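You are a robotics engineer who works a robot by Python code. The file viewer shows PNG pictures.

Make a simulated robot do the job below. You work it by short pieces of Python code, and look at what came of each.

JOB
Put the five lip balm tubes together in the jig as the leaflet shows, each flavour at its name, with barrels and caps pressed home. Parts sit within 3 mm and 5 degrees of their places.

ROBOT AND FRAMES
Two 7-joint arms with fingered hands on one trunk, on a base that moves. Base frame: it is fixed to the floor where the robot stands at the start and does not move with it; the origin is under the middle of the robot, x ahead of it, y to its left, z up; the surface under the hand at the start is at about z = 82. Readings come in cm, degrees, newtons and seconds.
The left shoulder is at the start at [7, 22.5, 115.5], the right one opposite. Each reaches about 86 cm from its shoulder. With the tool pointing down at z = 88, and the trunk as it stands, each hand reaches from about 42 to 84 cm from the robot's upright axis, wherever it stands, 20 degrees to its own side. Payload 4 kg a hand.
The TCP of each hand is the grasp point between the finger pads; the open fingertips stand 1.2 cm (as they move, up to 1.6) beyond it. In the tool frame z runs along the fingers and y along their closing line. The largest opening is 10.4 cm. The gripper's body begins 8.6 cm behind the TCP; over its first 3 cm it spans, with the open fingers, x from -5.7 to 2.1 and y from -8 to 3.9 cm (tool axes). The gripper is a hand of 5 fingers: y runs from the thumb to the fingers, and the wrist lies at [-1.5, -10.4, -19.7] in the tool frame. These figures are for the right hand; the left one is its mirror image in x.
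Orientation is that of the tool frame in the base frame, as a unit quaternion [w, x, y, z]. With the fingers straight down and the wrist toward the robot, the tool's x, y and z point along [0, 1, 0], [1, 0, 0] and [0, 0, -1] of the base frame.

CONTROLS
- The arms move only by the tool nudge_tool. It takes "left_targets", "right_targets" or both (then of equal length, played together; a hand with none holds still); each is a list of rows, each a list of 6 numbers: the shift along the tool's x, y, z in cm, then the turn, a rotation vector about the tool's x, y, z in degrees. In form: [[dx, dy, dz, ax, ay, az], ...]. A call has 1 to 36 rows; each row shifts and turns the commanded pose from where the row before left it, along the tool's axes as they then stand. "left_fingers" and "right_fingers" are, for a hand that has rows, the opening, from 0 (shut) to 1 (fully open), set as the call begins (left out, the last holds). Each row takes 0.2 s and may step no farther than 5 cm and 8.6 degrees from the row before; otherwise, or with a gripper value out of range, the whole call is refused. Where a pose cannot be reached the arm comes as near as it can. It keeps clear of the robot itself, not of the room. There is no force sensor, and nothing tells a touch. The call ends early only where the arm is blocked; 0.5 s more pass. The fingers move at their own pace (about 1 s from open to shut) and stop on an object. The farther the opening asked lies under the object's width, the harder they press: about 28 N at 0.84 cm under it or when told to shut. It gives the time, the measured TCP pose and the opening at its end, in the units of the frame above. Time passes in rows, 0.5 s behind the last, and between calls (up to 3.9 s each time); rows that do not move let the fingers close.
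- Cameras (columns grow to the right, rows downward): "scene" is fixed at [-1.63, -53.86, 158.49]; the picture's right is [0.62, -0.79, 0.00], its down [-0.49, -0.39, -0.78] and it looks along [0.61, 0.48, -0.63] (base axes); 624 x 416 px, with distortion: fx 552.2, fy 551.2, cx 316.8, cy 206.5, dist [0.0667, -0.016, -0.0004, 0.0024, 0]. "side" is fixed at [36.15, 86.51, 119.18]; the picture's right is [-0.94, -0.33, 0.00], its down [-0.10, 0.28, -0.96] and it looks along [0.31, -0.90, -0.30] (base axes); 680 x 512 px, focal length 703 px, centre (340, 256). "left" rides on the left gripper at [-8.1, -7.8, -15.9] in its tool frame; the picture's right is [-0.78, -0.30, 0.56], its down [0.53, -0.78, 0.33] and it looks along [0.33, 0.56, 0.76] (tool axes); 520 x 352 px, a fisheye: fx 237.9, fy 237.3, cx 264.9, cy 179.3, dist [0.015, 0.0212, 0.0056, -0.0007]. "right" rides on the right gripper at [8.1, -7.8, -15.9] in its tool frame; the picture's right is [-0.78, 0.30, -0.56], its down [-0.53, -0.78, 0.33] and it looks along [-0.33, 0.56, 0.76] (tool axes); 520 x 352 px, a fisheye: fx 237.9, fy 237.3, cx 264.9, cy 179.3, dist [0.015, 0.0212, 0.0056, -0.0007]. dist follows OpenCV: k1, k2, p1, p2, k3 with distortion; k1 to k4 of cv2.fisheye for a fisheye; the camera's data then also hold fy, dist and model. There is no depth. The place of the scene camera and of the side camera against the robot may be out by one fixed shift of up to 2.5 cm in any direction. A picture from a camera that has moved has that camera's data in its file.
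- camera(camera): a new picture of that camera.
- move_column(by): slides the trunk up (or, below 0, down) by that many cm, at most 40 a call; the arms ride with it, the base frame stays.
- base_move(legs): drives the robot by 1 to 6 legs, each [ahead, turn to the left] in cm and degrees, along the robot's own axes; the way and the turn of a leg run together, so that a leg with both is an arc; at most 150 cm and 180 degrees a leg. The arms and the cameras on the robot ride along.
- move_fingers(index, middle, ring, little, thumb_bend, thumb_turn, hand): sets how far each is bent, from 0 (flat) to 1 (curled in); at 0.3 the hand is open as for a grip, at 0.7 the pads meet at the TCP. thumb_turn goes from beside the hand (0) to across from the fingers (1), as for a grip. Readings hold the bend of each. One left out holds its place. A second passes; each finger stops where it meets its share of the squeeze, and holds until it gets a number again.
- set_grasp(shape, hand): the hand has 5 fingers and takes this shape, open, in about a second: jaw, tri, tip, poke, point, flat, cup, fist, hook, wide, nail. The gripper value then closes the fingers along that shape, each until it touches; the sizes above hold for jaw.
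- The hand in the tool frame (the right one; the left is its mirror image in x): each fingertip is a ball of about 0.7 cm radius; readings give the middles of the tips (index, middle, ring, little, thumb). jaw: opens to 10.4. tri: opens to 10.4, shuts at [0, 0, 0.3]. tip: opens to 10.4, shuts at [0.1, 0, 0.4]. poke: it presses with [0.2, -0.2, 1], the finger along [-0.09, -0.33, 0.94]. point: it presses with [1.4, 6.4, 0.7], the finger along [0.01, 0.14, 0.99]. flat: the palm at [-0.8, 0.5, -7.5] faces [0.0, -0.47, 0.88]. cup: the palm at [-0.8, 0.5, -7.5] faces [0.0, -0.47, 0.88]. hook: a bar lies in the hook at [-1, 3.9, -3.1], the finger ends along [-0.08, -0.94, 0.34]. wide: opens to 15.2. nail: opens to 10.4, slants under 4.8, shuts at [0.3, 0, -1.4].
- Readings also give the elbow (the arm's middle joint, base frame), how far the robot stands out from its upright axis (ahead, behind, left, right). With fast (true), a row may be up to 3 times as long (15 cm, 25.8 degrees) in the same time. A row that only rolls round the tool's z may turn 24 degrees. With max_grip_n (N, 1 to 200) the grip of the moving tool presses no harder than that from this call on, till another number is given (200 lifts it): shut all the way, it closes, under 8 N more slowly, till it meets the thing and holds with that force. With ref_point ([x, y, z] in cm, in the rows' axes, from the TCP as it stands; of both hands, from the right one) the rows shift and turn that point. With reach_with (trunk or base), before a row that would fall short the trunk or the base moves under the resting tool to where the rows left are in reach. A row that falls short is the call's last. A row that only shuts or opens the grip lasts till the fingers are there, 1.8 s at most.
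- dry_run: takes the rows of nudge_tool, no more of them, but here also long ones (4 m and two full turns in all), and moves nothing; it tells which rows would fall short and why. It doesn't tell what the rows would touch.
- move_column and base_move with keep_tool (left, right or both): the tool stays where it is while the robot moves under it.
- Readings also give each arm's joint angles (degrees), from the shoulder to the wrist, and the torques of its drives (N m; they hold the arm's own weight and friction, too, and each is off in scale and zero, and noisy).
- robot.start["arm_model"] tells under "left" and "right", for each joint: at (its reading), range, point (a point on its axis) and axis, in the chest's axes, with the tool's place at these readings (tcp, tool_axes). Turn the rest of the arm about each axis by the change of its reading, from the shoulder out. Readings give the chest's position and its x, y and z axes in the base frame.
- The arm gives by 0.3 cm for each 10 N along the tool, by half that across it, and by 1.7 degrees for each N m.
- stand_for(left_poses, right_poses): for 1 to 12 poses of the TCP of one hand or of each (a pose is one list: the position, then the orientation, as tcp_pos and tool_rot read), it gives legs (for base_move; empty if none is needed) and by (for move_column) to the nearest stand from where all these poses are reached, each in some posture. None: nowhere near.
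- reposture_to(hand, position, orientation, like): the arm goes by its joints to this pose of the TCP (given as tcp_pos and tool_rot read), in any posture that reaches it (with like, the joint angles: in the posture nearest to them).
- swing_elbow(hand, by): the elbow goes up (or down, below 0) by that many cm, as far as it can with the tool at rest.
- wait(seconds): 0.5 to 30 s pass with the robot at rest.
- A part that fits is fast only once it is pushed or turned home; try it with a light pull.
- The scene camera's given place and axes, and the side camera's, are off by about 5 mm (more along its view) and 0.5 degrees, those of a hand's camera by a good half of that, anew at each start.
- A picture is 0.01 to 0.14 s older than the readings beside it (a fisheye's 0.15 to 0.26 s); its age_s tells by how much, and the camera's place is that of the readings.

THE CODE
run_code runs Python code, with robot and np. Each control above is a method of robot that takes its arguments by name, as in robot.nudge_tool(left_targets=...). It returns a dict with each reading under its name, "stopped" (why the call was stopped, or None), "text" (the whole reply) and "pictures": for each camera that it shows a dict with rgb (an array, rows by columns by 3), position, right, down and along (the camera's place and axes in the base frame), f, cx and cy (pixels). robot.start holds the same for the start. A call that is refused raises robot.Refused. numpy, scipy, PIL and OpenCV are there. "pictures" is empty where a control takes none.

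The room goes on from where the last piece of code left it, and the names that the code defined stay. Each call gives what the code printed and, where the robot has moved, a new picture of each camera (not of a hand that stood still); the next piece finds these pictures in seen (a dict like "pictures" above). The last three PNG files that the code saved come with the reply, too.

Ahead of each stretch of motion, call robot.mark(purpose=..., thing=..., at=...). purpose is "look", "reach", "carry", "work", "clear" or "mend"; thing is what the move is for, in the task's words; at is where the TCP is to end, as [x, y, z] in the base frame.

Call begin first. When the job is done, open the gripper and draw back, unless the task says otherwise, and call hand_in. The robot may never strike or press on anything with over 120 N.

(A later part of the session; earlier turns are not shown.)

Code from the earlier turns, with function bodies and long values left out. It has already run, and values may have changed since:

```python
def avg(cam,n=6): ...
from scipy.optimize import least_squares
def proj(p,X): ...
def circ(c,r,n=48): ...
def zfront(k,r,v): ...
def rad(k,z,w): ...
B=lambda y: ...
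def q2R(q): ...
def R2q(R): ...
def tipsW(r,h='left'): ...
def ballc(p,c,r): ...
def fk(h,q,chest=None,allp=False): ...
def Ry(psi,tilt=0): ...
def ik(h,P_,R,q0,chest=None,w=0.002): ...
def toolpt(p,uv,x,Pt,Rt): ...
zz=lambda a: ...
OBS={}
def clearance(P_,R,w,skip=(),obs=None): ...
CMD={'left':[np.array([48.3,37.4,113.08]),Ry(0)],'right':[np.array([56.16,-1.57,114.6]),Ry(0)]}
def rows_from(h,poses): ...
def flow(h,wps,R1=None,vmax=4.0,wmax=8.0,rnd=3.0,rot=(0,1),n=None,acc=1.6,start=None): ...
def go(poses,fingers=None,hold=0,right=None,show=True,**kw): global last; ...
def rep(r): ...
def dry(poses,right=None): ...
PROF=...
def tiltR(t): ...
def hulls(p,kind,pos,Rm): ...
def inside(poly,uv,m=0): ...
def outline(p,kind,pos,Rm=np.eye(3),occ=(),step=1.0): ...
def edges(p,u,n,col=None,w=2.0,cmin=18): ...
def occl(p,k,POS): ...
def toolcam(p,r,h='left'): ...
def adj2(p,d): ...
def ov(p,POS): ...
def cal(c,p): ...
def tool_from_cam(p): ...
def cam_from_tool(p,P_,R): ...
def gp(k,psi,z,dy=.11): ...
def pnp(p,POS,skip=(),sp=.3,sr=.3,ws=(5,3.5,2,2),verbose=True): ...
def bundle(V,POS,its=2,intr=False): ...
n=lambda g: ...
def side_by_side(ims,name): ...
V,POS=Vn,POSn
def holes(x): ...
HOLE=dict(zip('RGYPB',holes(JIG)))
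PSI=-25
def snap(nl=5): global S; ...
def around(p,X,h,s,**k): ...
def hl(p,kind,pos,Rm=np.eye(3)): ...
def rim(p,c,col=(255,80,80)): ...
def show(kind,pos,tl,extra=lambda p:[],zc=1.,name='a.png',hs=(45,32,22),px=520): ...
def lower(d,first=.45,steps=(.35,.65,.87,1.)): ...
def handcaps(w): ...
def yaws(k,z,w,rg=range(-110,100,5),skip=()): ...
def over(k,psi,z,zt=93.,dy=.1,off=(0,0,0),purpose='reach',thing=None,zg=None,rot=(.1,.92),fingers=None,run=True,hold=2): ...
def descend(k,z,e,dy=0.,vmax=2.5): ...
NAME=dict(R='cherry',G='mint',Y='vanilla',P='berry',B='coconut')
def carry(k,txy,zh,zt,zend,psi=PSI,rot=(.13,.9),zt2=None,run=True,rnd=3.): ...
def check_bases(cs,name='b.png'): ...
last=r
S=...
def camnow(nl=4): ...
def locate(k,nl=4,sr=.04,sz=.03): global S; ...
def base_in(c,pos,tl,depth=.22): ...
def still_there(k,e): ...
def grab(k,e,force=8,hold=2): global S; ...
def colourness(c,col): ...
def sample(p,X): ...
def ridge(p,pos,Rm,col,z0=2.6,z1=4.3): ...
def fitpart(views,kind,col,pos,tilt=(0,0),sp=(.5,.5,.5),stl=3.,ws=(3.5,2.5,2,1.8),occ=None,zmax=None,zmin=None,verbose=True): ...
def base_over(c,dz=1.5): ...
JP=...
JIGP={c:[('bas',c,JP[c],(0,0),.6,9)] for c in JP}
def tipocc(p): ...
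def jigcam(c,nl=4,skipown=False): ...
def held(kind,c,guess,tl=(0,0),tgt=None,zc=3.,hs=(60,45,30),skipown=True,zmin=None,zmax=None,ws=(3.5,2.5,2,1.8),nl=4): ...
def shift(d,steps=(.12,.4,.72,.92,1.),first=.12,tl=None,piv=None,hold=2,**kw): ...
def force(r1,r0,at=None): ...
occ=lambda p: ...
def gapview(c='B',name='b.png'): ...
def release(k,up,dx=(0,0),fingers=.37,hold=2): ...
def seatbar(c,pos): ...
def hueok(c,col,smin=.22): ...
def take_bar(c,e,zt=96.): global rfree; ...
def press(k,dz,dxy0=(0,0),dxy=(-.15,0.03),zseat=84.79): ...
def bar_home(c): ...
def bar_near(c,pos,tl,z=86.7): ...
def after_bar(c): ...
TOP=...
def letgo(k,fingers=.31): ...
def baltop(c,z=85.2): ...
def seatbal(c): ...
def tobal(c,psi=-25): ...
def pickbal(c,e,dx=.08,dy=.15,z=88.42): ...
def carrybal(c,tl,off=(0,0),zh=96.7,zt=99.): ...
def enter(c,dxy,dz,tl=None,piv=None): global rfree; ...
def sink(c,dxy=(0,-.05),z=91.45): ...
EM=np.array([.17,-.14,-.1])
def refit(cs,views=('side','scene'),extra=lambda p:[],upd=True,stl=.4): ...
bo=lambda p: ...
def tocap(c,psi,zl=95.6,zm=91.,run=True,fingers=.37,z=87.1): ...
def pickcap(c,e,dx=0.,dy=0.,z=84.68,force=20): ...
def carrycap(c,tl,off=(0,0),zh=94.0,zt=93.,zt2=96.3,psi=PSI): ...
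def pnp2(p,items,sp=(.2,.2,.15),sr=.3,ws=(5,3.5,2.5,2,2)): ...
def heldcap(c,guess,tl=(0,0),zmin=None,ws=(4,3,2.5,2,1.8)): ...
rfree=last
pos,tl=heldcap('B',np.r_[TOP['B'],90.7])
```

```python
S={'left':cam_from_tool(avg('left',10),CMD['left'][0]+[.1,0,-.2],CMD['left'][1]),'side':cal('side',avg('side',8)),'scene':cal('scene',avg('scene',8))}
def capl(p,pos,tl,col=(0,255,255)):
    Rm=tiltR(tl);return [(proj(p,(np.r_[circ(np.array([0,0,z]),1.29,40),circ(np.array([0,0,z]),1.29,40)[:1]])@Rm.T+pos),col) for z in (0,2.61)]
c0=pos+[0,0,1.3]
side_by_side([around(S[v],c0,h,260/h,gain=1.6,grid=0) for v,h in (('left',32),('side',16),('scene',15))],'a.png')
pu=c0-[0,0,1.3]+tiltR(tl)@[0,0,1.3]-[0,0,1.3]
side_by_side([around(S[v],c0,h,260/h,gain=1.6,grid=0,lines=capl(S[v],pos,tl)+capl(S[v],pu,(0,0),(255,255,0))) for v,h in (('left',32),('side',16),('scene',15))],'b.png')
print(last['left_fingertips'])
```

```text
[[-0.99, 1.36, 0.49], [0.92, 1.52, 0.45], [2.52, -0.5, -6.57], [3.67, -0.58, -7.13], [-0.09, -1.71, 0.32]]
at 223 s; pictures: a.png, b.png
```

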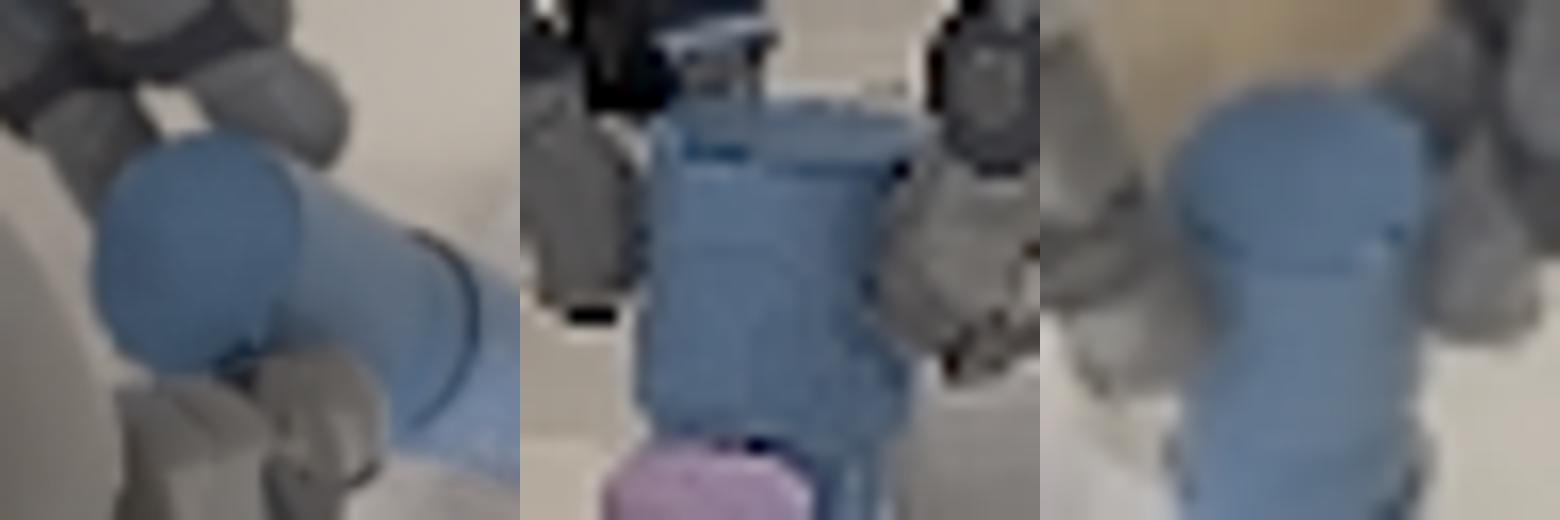

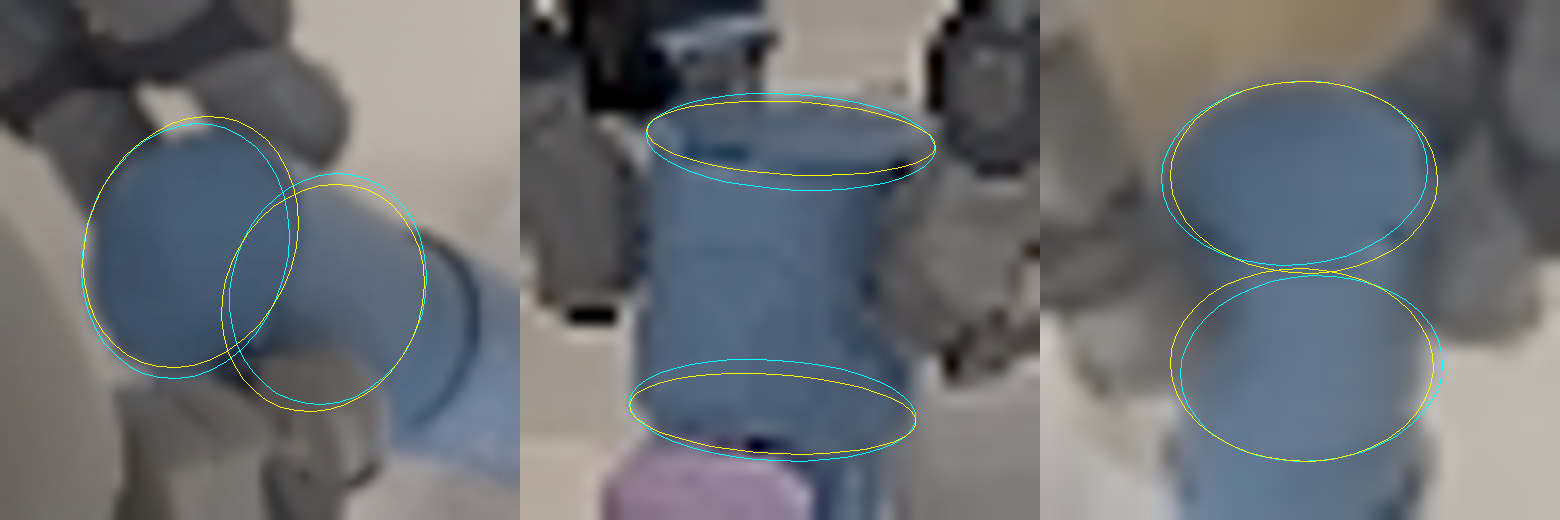

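```python
side_by_side([around(S['side'],POS['cap'+c]+[0,0,1.3],24,260/24,gain=1.3,grid=0,lines=capl(S['side'],POS['cap'+c],(0,0))) for c in 'RGY'],'a.png')
for r,ch,H in ((1.29,0,2.61),(1.29,.08,2.61),(1.29,.08,2.65),(1.28,.12,2.65),(1.27,.06,2.6)):
    PROF['cap']=[[(0,r),(H-ch,r),(H,r-ch)]] if ch else [[(0,r),(H,r)]]
    print(r,ch,H)
    for c in 'RGY':fitpart([S['side'],S['scene']],'cap',c,POS['cap'+c].copy(),ws=(2.5,2,1.8))
    fitpart([S['side'],S['scene']],'cap','B',pos,ws=(2.5,2,1.8),occ=tipocc)
PROF['cap']=[[(0,1.29),(2.61,1.29)]]
```

```text
1.29 0 2.61
capR pos [76.82 36.17 82.59] tilt [-1.2 -0.7] sd [0.06 0.07 0.04 1.2  1.04] n [160, 17] med 0.1
capG pos [42.46 26.45 82.6 ] tilt [ 0.1 -0.6] sd [0.02 0.04 0.02 1.36 0.63] n [124, 54] med 0.06
capY pos [45.46 17.74 82.6 ] tilt [-2.  -0.5] sd [0.02 0.05 0.02 1.82 0.77] n [143, 78] med 0.13
capB pos [ 48.92 -14.12  90.54] tilt [-4.8 -0.8] sd [0.04 0.06 0.02 1.73 1.68] n [59, 39] med 0.13
1.29 0.08 2.61
capR pos [76.83 36.15 82.64] tilt [-2.9 -2.1] sd [0.1  0.12 0.07 1.67 1.39] n [159, 16] med 0.13
capG pos [42.46 26.44 82.64] tilt [-1.8 -0.7] sd [0.02 0.05 0.02 1.98 0.71] n [127, 54] med 0.14
capY pos [45.46 17.73 82.63] tilt [-3.1 -0.4] sd [0.02 0.06 0.02 2.07 0.82] n [142, 77] med 0.17
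capB pos [ 48.9  -14.09  90.57] tilt [-5.6  1.1] sd [0.04 0.07 0.02 1.91 1.9 ] n [60, 40] med 0.15
1.29 0.08 2.65
capR pos [76.82 36.17 82.6 ] tilt [-1.3 -0.8] sd [0.06 0.08 0.05 1.35 1.14] n [160, 16] med 0.1
capG pos [42.46 26.47 82.62] tilt [ 0.  -0.6] sd [0.02 0.05 0.02 1.58 0.67] n [124, 54] med 0.09
capY pos [45.46 17.73 82.62] tilt [-2.7 -0.5] sd [0.02 0.06 0.02 2.15 0.79] n [143, 77] med 0.15
capB pos [ 48.9  -14.07  90.54] tilt [-4.1  0.7] sd [0.04 0.06 0.02 1.82 1.85] n [62, 40] med 0.14
1.28 0.12 2.65
capR pos [76.77 36.22 82.67] tilt [-2.3 -1.5] sd [0.09 0.11 0.06 1.74 1.44] n [158, 16] med 0.12
capG pos [42.45 26.45 82.64] tilt [-1.4 -0.4] sd [0.02 0.06 0.02 2.08 0.84] n [129, 55] med 0.15
capY pos [45.46 17.74 82.62] tilt [-2.9 -0.3] sd [0.02 0.06 0.02 2.11 0.8 ] n [141, 76] med 0.15
capB pos [ 48.9  -14.06  90.55] tilt [-4.6  1.9] sd [0.04 0.07 0.02 1.96 2.03] n [60, 41] med 0.17
1.27 0.06 2.6
capR pos [76.12 37.03 83.22] tilt [-1.2 -0.7] sd [0.09 0.11 0.07 1.36 1.15] n [159, 8] med 0.11
capG pos [42.44 26.43 82.65] tilt [-2.6  0.1] sd [0.02 0.06 0.02 2.3  0.83] n [135, 55] med 0.18
capY pos [45.46 17.73 82.63] tilt [-3.6 -0.2] sd [0.02 0.06 0.02 2.25 0.82] n [140, 76] med 0.17
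capB pos [ 48.9  -14.1   90.57] tilt [-6.   1.8] sd [0.04 0.06 0.02 1.94 2.02] n [59, 40] med 0.15
at 223 s; pictures: a.png
```

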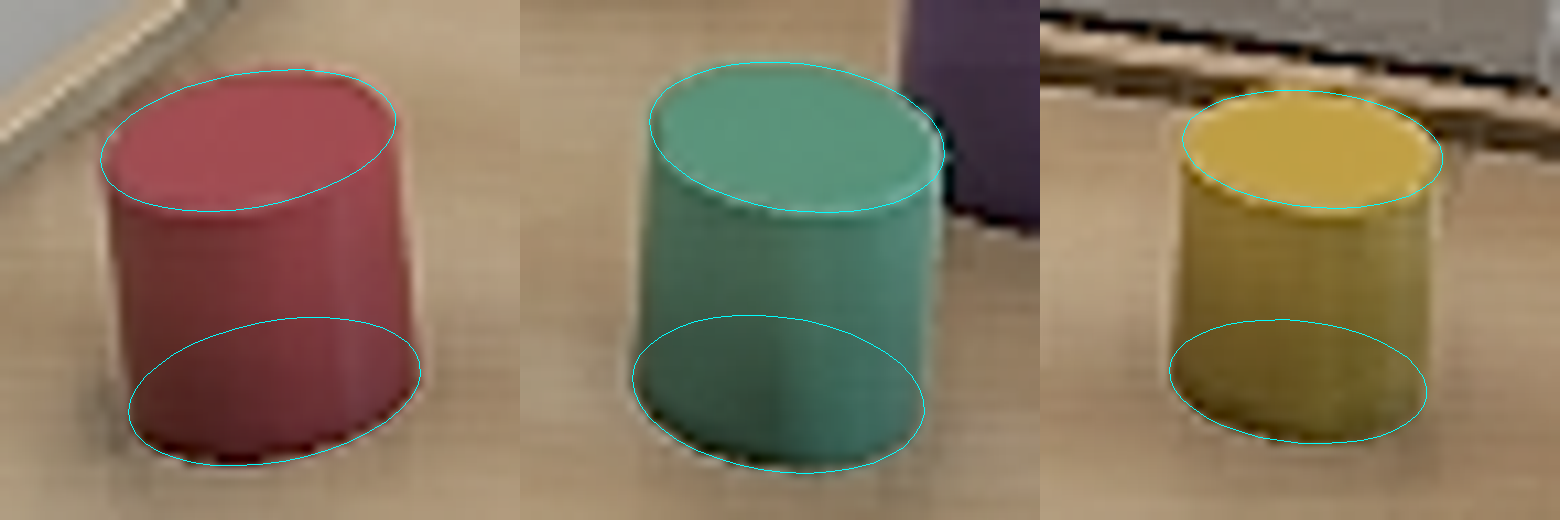

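```python
press('capB',-2.75,dxy0=(.02,0),dxy=(-.1,.02),zseat=90.)
pos,tl=heldcap('B',np.r_[TOP['B'],89.25],zmin=1.2)
def capgap(c,name='b.png'):side_by_side([around(S[v],np.r_[JP[c][:2],89.6],h,260/h,gain=1.5,grid=0) for v,h in (('left',36),('side',18),('scene',16))],name)
capgap('B')
```

```text
t 224.9 cmd [ 48.51 -13.86  89.96] err [ 0.38 -0.13  1.05] [-0.5 -0.7  0.1] w 1.58 stop None
   tips [[-0.99, 1.36, 0.49], [0.96, 1.51, 0.34], [-0.09, -1.71, 0.32]] q [104.7, -0.4, -113.7, 98.2, 59.1, -56.7, 89.9] tq [5.86, -0.65, -0.65, 0.1, 1.32, 0.03, -0.13] chest 115.4
force (array([ 2.4, -0.3, 17.1]), array([-0.01,  0.16, -0.04,  0.21, -0.05,  0.01, -0.  ]))
pnp n 263 med 0.292 d [-0.17  0.16 -0.19 -0.16 -0.05  0.01]
capB pos [ 48.96 -14.21  89.15] tilt [-3.6  1.1] sd [0.13 0.1  0.04 3.37 3.76] n [23, 35] med 0.12
capB pos [ 49.46 -14.07  88.39] tilt [-6.3  3.3] sd [0.17 0.07 0.16 2.47 3.76] n [93] med 0.14
off [ 0.04 -0.23 -0.03] part-cmd [ 0.45 -0.35 -0.81]
at 225 s; pictures: scene, left, side, a.png, b.png
```

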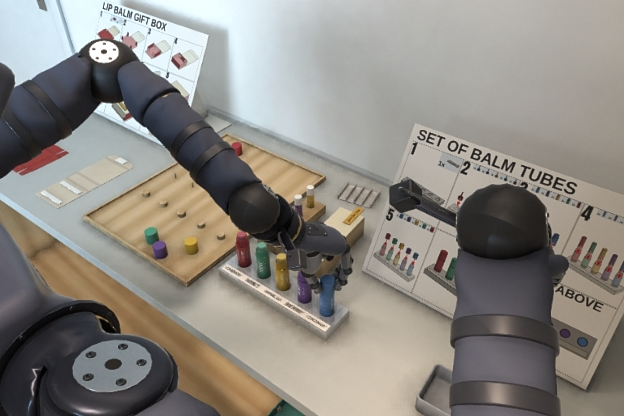

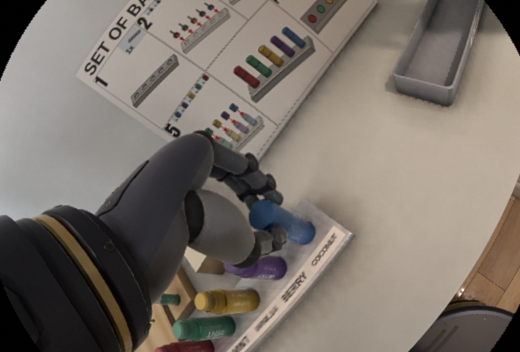

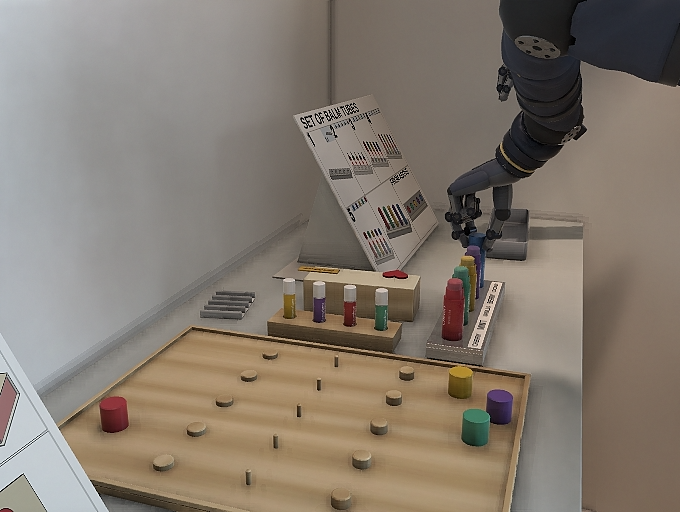

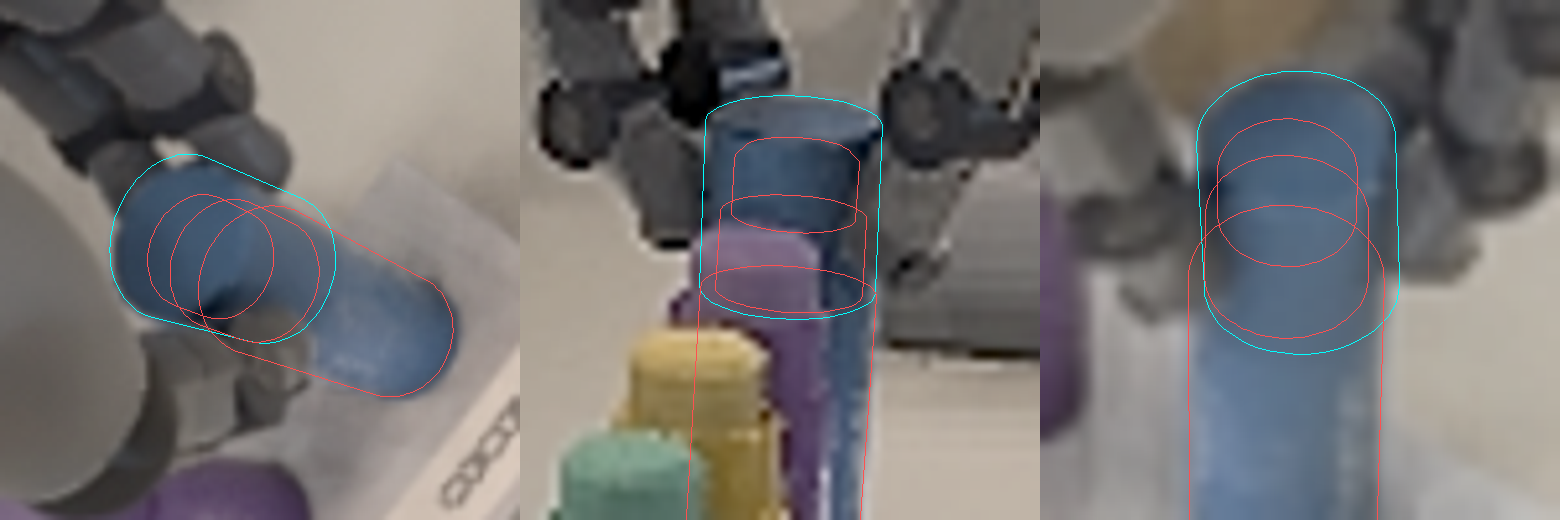

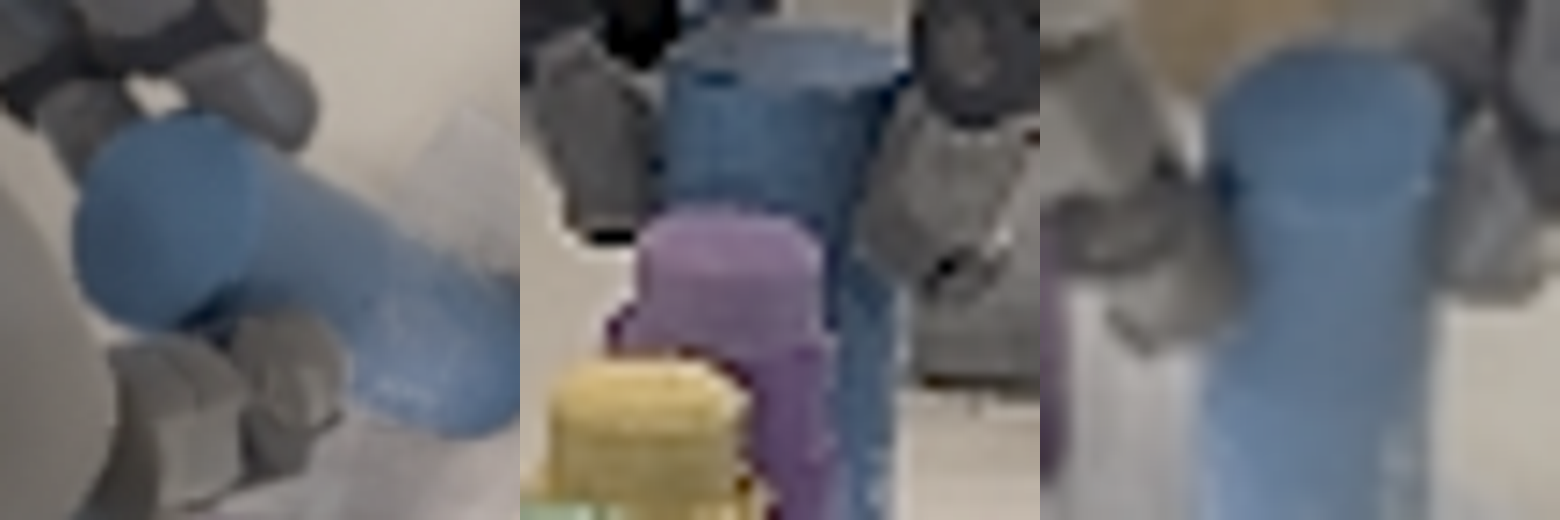

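```python
PROF['done']=[[(0.56,1.28),(8.4,1.29)]]
DONE=set()
def after_cap(c):
    snap(2);S['left']=jigcam(c,4,True)
    kindof=lambda j:'done' if j in DONE else 'full'
    others=lambda p:[h for j in 'BPYGR' if j!=c and np.linalg.norm(JP[j]-p['position'])<np.linalg.norm(JP[c]-p['position']) for h in hl(p,kindof(j),JP[j])]
    pos,tl=fitpart([S['side'],S['scene'],S['left']],'done',c,JP[c].copy(),occ=lambda p:tipocc(p)+others(p),zmin=.7,ws=(3,2.5,2,1.8))
    print('cap top',np.round(pos+tiltR(tl)@[0,0,8.4],2),'base vs pocket',np.round(pos[:2]-HOLE[c][:2],2))
    show('done',pos,tl,zc=4.5,hs=(56,40,28))
    DONE.add(c);m=pos+tiltR(tl)@[0,0,4.5];JP[c]=np.r_[m[:2],83.39];JIGP[c]=[('done',c,JP[c].copy(),(0,0),.8,9)];OBS['j'+c]=[(*m[:2],1.3,91.8)]
    capgap(c)
release('capB',1.2,(.1,0),fingers=.37)
after_cap('B')
```

```text
t 226.1 cmd [ 48.61 -13.86  91.16] err [0.22 0.1  0.03] [ 0.1  0.1 -0.1] w 3.82 stop None
   tips [[-0.85, 2.63, 0.34], [0.88, 2.53, 0.42], [0.06, -2.66, 0.3]] q [104.9, 0.0, -113.3, 98.3, 60.4, -56.8, 88.8] tq [13.83, 1.69, 5.33, -2.39, -0.58, -0.05, 0.11] chest 115.36
pnp n 237 med 0.27 d [-0.14  0.04 -0.18 -0.16 -0.02 -0.09]
doneB pos [ 48.88 -13.96  83.27] tilt [0.3 0.6] sd [0.03 0.03 0.03 0.24 0.35] n [103, 107, 124] med 0.17
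cap top [ 48.97 -13.99  91.67] base vs pocket [-0.05  0.06]
at 226 s; pictures: scene, left, side, a.png, b.png
```

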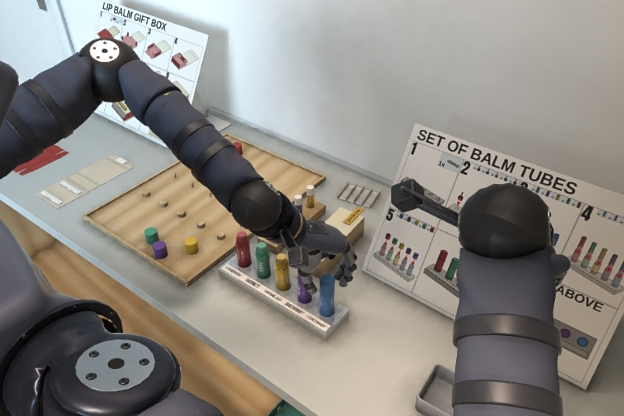

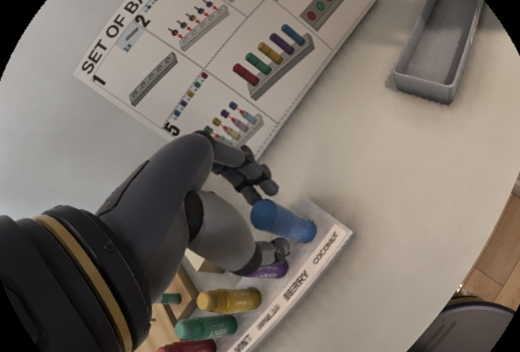

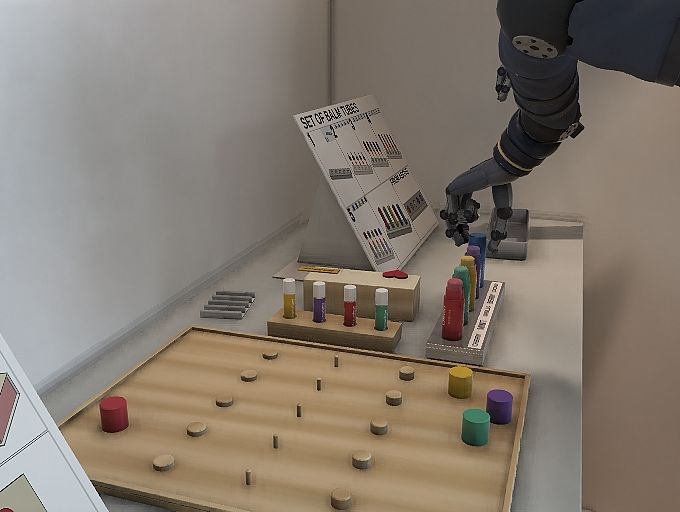

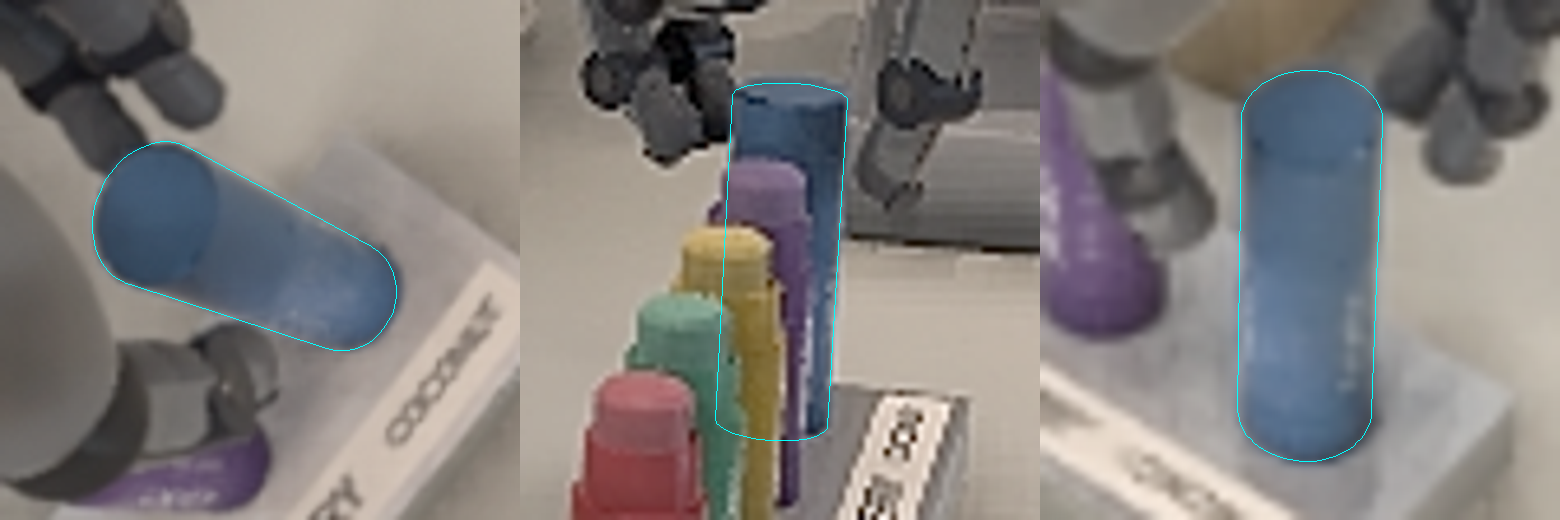

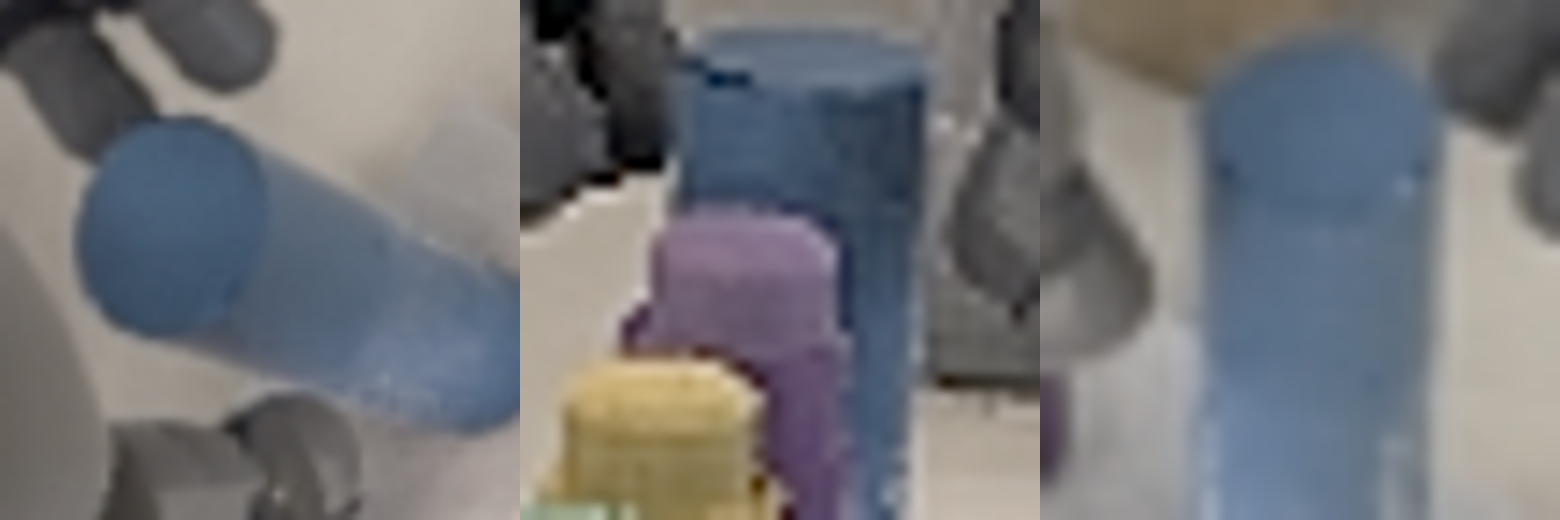

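```python
def tocap(c,psi,zl=96.,zm=94.,run=True,fingers=None,z=87.1):
    k='cap'+c;g=gp(k,psi,z,0)-[.2,-.06,0];P0=CMD['left'][0]
    pl=flow('left',[np.r_[P0[:2],zl],np.r_[g[:2],zm],g],Ry(psi),rnd=2.8,vmax=4.4,rot=(.15,.9))
    cl=[float(round(clearance(a,b,3.9)[0],1)) for a,b in pl];print(len(pl),'rows',cl)
    if not run:return dry(pl+[(np.r_[g[:2],84.7],Ry(psi))])
    assert min(cl[1:])>1.0
    robot.mark(purpose='reach',thing=NAME[c]+' cap',at=[float(v) for v in np.round(np.r_[POS[k][:2],84.7],1)])
    go(pl,hold=2,fingers=fingers)
    return locate(k)
e=tocap('Y',-20)
```

```text
12 rows [0.4, 2.4, 3.2, 3.0, 2.7, 2.3, 2.0, 3.8, 7.3, 4.0, 1.8, 1.1]
t 229.0 cmd [45.25 17.82 87.1 ] err [ 0.35  0.01 -0.01] [ 0.2 -0.1  0. ] w 3.89 stop None
   tips [[-0.85, 2.63, 0.34], [0.89, 2.7, 0.51], [0.07, -2.78, 0.32]] q [102.7, 58.1, -123.4, 130.5, 42.1, -50.7, 72.4] tq [9.98, -2.05, 5.08, -0.05, -0.52, 0.1, 0.14] chest 115.28
pnp n 191 med 0.098 d [-0.16  0.04  0.14  0.02  0.01  0.25  0.  ]
tool-cmd [0.31 0.01 0.03] [ 0.14 -0.05  0.28] tool-reading [-0.03  0.01  0.04] part in tool [-0.12 -0.08  4.53]
at 229 s; pictures: scene, left, side, a.png
```

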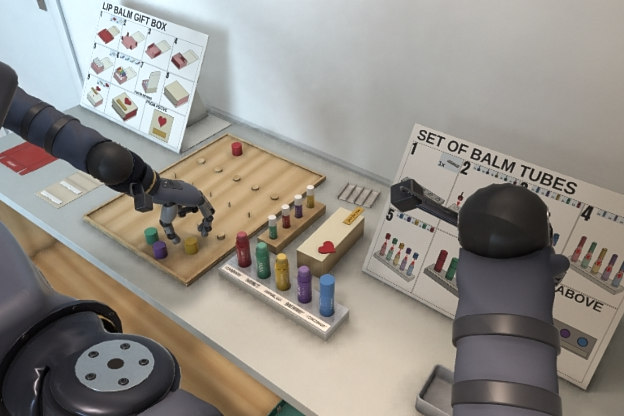

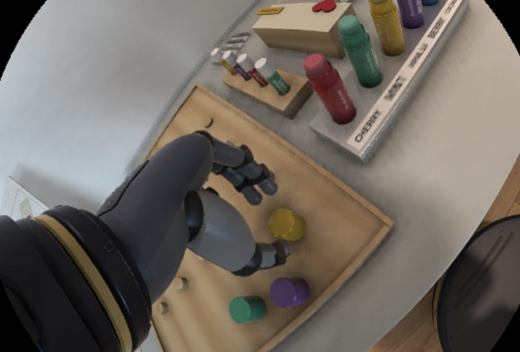

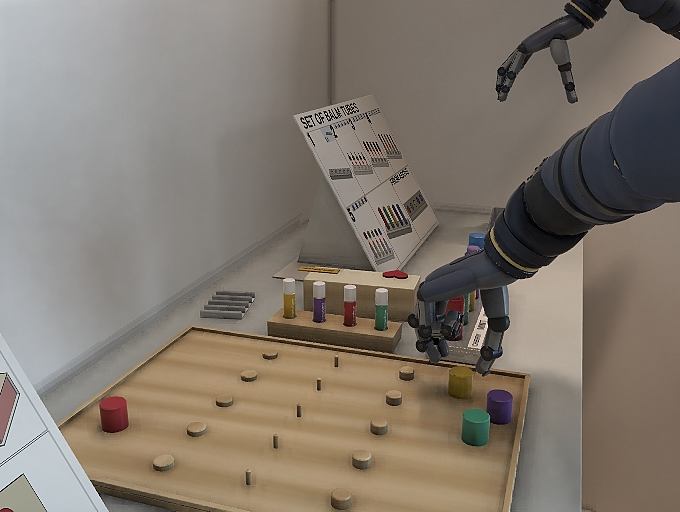

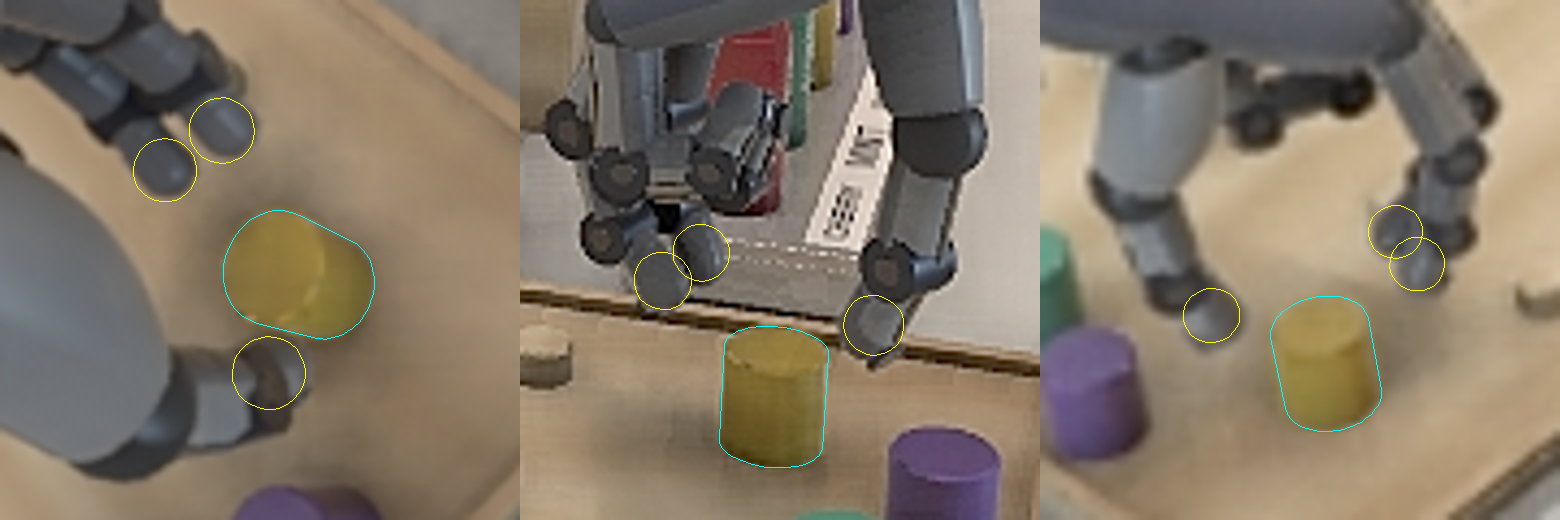

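```python
a,pos,tl=pickcap('Y',.8*e+.2*EM,z=84.62)
```

```text
t 229.9 cmd [45.17 17.78 84.62] err [ 0.16 -0.01 -0.05] [ 0.1 -0.1 -0. ] w 3.89 stop None
   tips [[-0.85, 2.63, 0.34], [0.89, 2.7, 0.51], [0.07, -2.78, 0.32]] q [98.0, 57.3, -123.4, 129.4, 36.5, -50.2, 75.0] tq [10.45, -0.59, 4.63, 0.42, -0.57, 0.21, 0.15] chest 115.28
colour share 1.0
t 231.6 cmd [45.17 17.78 84.62] err [ 0.17 -0.01 -0.05] [ 0.1 -0.2  0. ] w 1.61 stop None
   tips [[-0.82, 1.36, 0.39], [0.88, 1.53, 0.52], [-0.11, -1.81, 0.29]] q [98.0, 57.3, -123.4, 129.4, 36.5, -50.2, 75.1] tq [10.12, -1.09, 4.61, 0.48, -0.49, 0.1, 0.11] chest 115.28
pnp n 148 med 0.114 d [-0.07 -0.01  0.03  0.    0.07  0.24 -0.05]
tool-cmd [ 0.21 -0.06 -0.13] part in tool [0.06 0.06 1.89]
capY pos [45.48 17.73 82.62] tilt [-1.7 -0.1] sd [0.02 0.03 0.02 1.07 0.93] n [90, 50, 104] med 0.25
moved [ 0.03 -0.03  0.02] in tool [0.05 0.09 1.87]
at 232 s; pictures: scene, left, side, a.png
```

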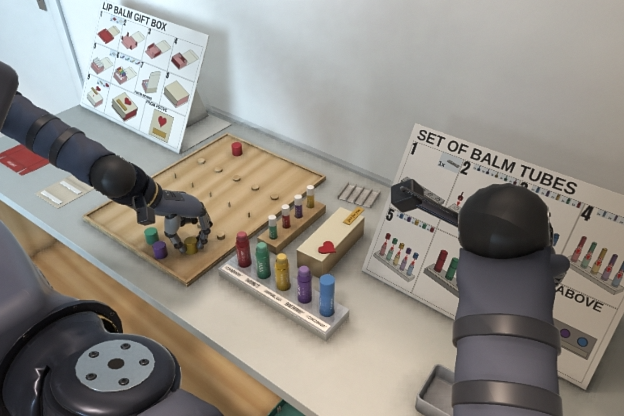

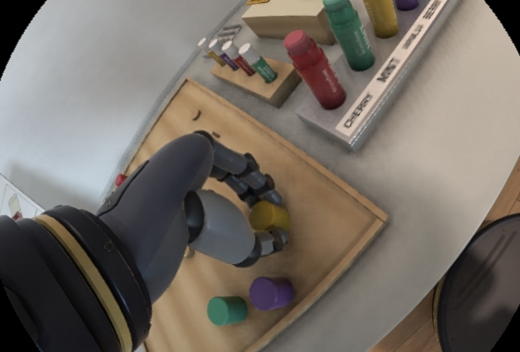

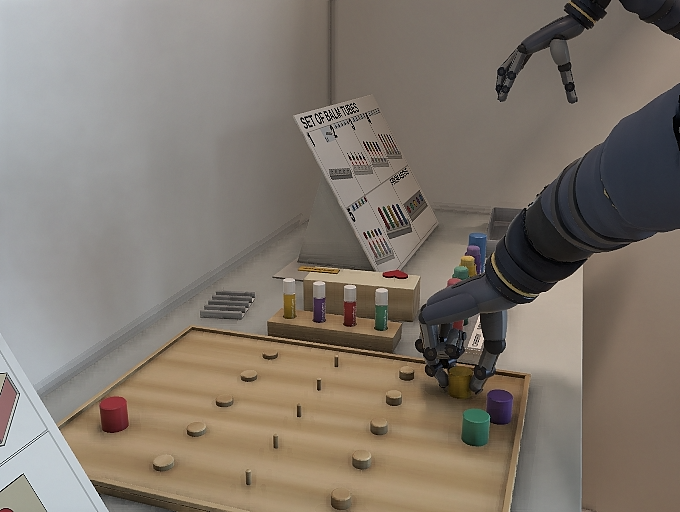

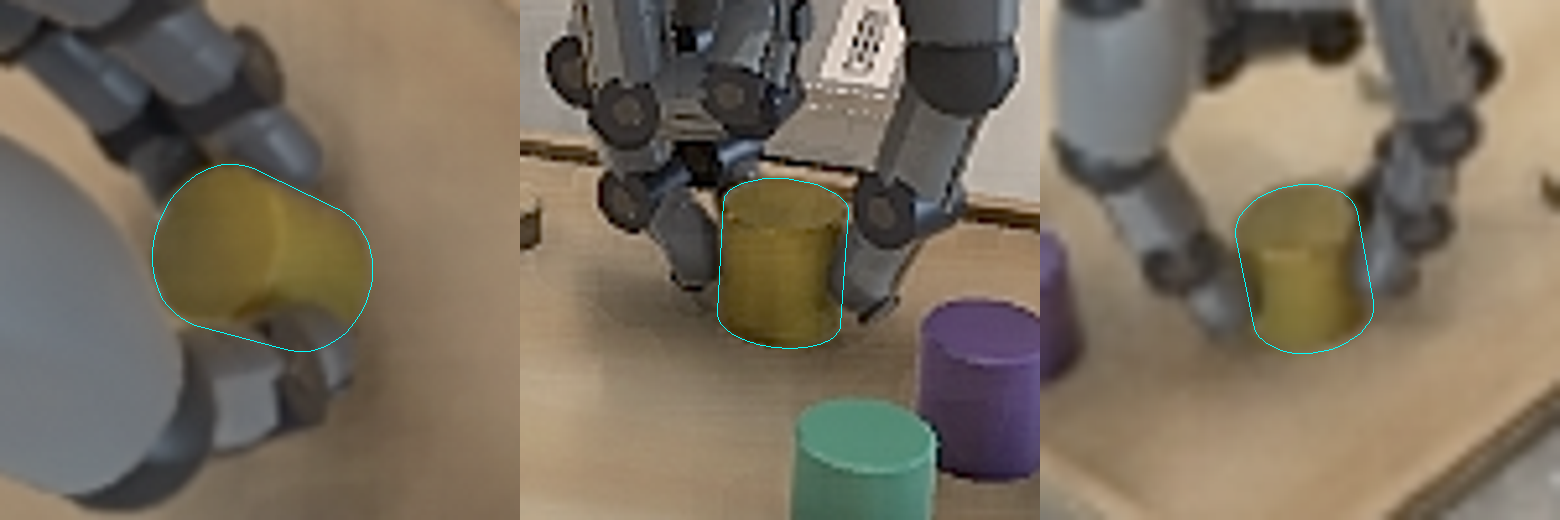

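```python
pos,tl=carrycap('Y',(0,.5),off=(.1,-.05),zh=93.95,zt=95.8,zt2=96.2)
```

```text
11 rows, cap clearance [3.2, 3.4, 5.9, 8.9, 5.5, 2.8, 2.5, 2.6, 2.5, 1.2, 0.5] hand (np.float64(2.7245037040802123), 'jP')
t 234.4 cmd [48.38 -3.84 93.95] err [ 0.27 -0.1  -0.16] [-0.4  0.1  0.1] w 1.57 stop None
   tips [[-0.91, 1.37, 0.42], [0.88, 1.53, 0.52], [-0.02, -1.72, 0.24]] q [106.3, 18.5, -110.8, 113.1, 58.8, -59.3, 83.1] tq [13.76, 0.88, 5.56, -1.6, -0.7, 0.1, 0.13] chest 115.31
pnp n 313 med 0.159 d [-0.06 -0.02 -0.07  0.09  0.05  0.34]
capY pos [48.86 -3.89 91.83] tilt [-2.7  1. ] sd [0.04 0.05 0.02 1.4  1.77] n [65, 55] med 0.15
capY pos [49.16 -3.83 91.36] tilt [-3.1  1.9] sd [0.13 0.03 0.15 1.31 2.88] n [111] med 0.17
off [0.23 0.03 2.65] part-cmd [ 0.48 -0.05 -2.12]
at 234 s; pictures: scene, left, side, a.png
```

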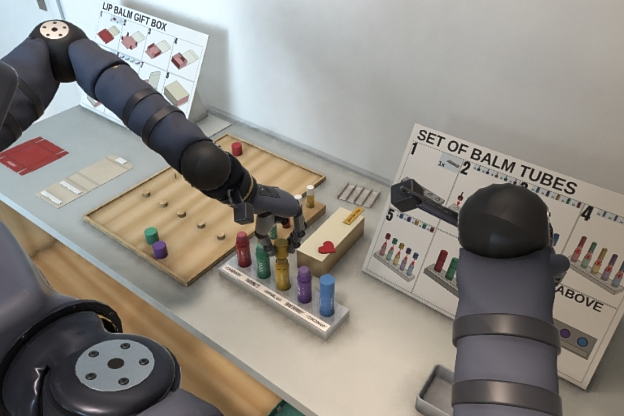

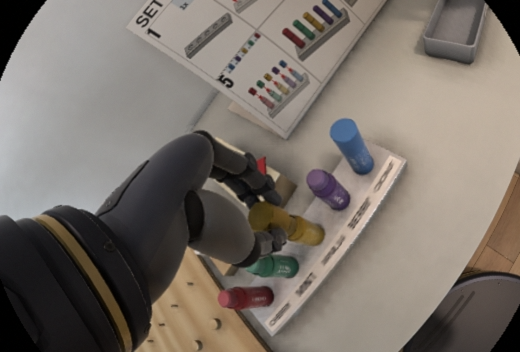

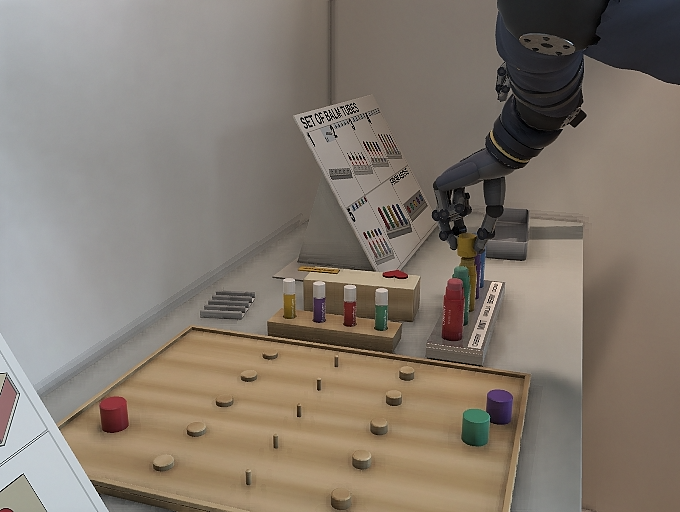

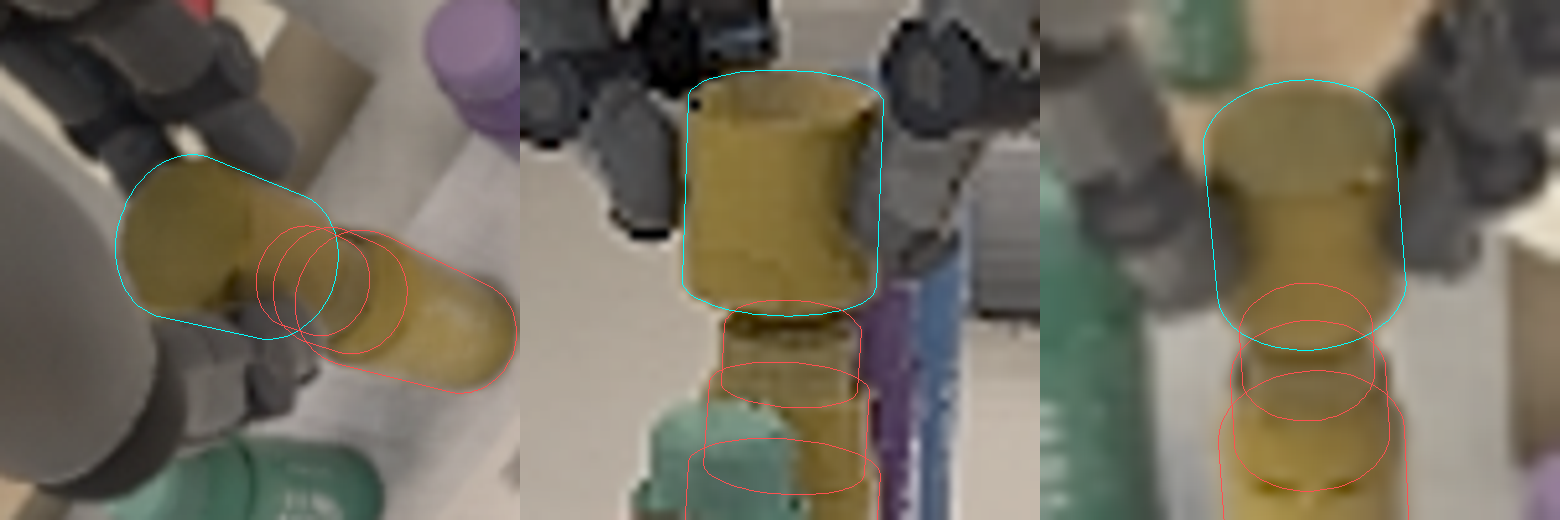

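```python
def caplower(c,d,tl,piv):
    global rfree
    rfree=last
    shift(d,steps=(.05,.18,.5,.82,1.),first=.18,hold=1,tl=tl,piv=piv)
    print(force(last,rfree))
    p,t=heldcap(c,np.r_[TOP[c],piv[2]+d[2]]);print('middle off',np.round((p+tiltR(t)@[0,0,1.3])[:2]-TOP[c],2));return p,t
pos,tl=caplower('Y',(-.19,-.1,-1.2),(-1,1),pos)
```

```text
t 235.7 cmd [48.16 -3.98 92.74] err [ 0.3  -0.03  0.09] [0.1 0.3 0.1] w 1.57 stop None
   tips [[-0.91, 1.37, 0.42], [0.88, 1.53, 0.52], [-0.02, -1.72, 0.24]] q [105.5, 17.2, -111.5, 113.5, 56.6, -60.8, 84.7] tq [13.64, 0.87, 5.24, -2.04, -0.7, 0.03, 0.08] chest 115.31
(array([-0.7, -0.1,  0.9]), array([ 0.07, -0.17,  0.02, -0.19,  0.04,  0.02, -0.04]))
pnp n 337 med 0.143 d [-0.1  -0.   -0.02 -0.02  0.09  0.25]
capY pos [48.56 -3.95 90.88] tilt [-2.1 -0.2] sd [0.03 0.05 0.02 1.42 1.33] n [64, 48] med 0.14
capY pos [48.94 -4.11 90.52] tilt [-7.3  0.4] sd [0.09 0.08 0.13 2.52 3.26] n [85] med 0.21
off [-0.07 -0.03  1.7 ] part-cmd [ 0.41  0.02 -1.86]
middle off [-0.07  0.02]
at 236 s; pictures: scene, left, side, a.png
```

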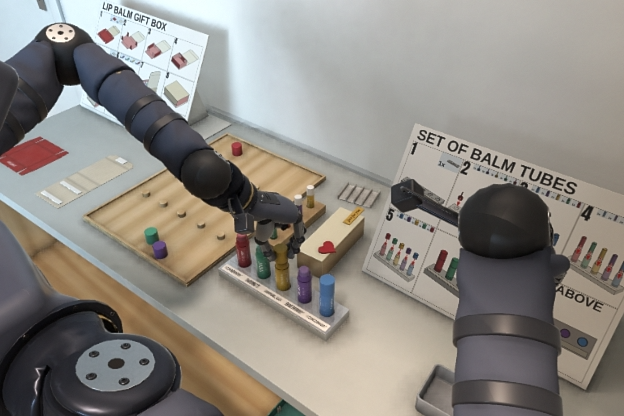

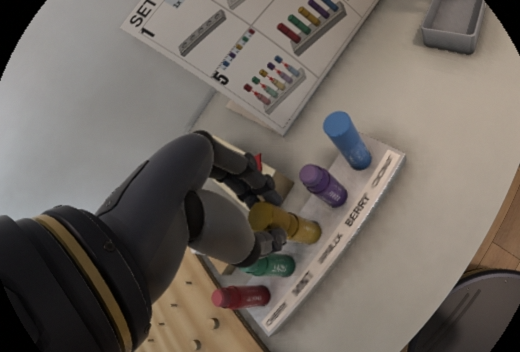

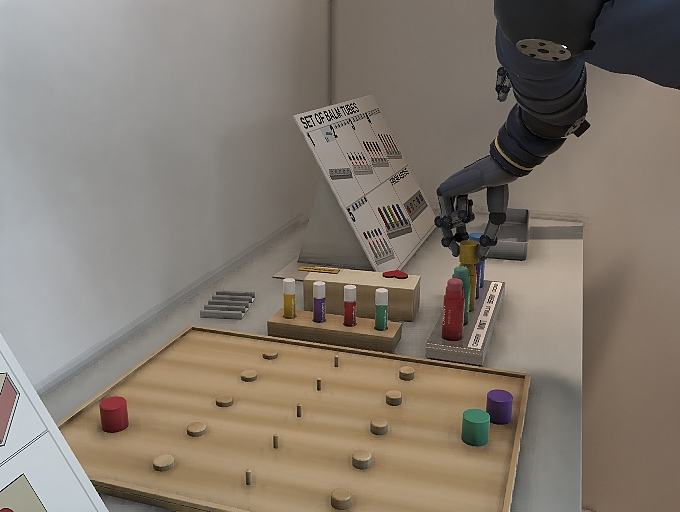

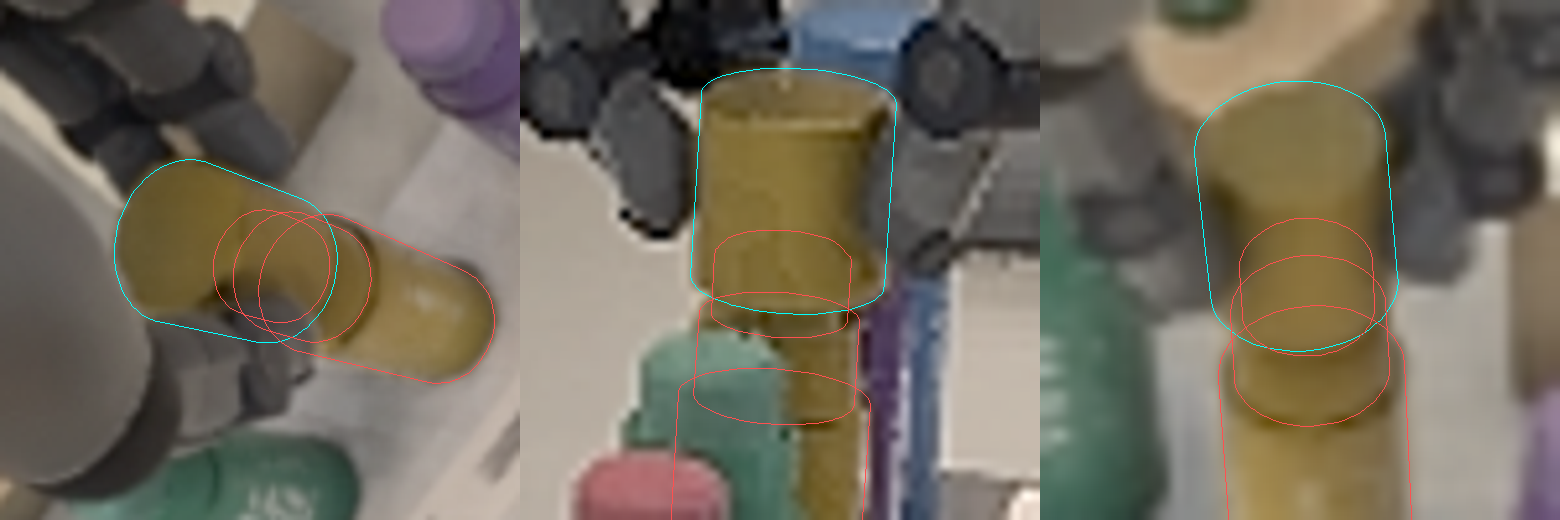

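```python
press('capY',89.86-CMD['left'][0][2],dxy0=(.13,-.02),dxy=(-.08,.02),zseat=90.)
pos,tl=heldcap('Y',np.r_[TOP['Y'],89.25],zmin=1.2);capgap('Y')
```

```text
t 237.2 cmd [48.21 -3.98 89.86] err [ 0.21 -0.11  0.84] [-0.3 -0.4  0.1] w 1.57 stop None
   tips [[-0.92, 1.19, 0.34], [0.78, 1.59, 0.44], [-0.02, -1.72, 0.24]] q [102.5, 16.9, -112.7, 113.0, 52.1, -60.6, 86.4] tq [6.61, -0.51, -0.84, 0.35, 1.29, -0.43, -0.04] chest 115.43
force (array([ 2.7, -2.5, 15.4]), array([-0.07, -0.68,  0.1 , -0.12,  0.02, -0.09,  0.02]))
pnp n 386 med 0.128 d [-0.05  0.04  0.02  0.   -0.    0.17]
capY pos [48.67 -4.   89.19] tilt [-2.9  1. ] sd [0.09 0.13 0.05 3.82 2.69] n [32, 28] med 0.11
capY pos [49.65 -4.01 88.41] tilt [ -5.4 -10.5] sd [0.24 0.2  0.16 4.99 6.46] n [68] med 0.17
off [ 0.04 -0.08  0.01] part-cmd [ 0.47 -0.02 -0.67]
at 237 s; pictures: scene, left, side, a.png, b.png
```

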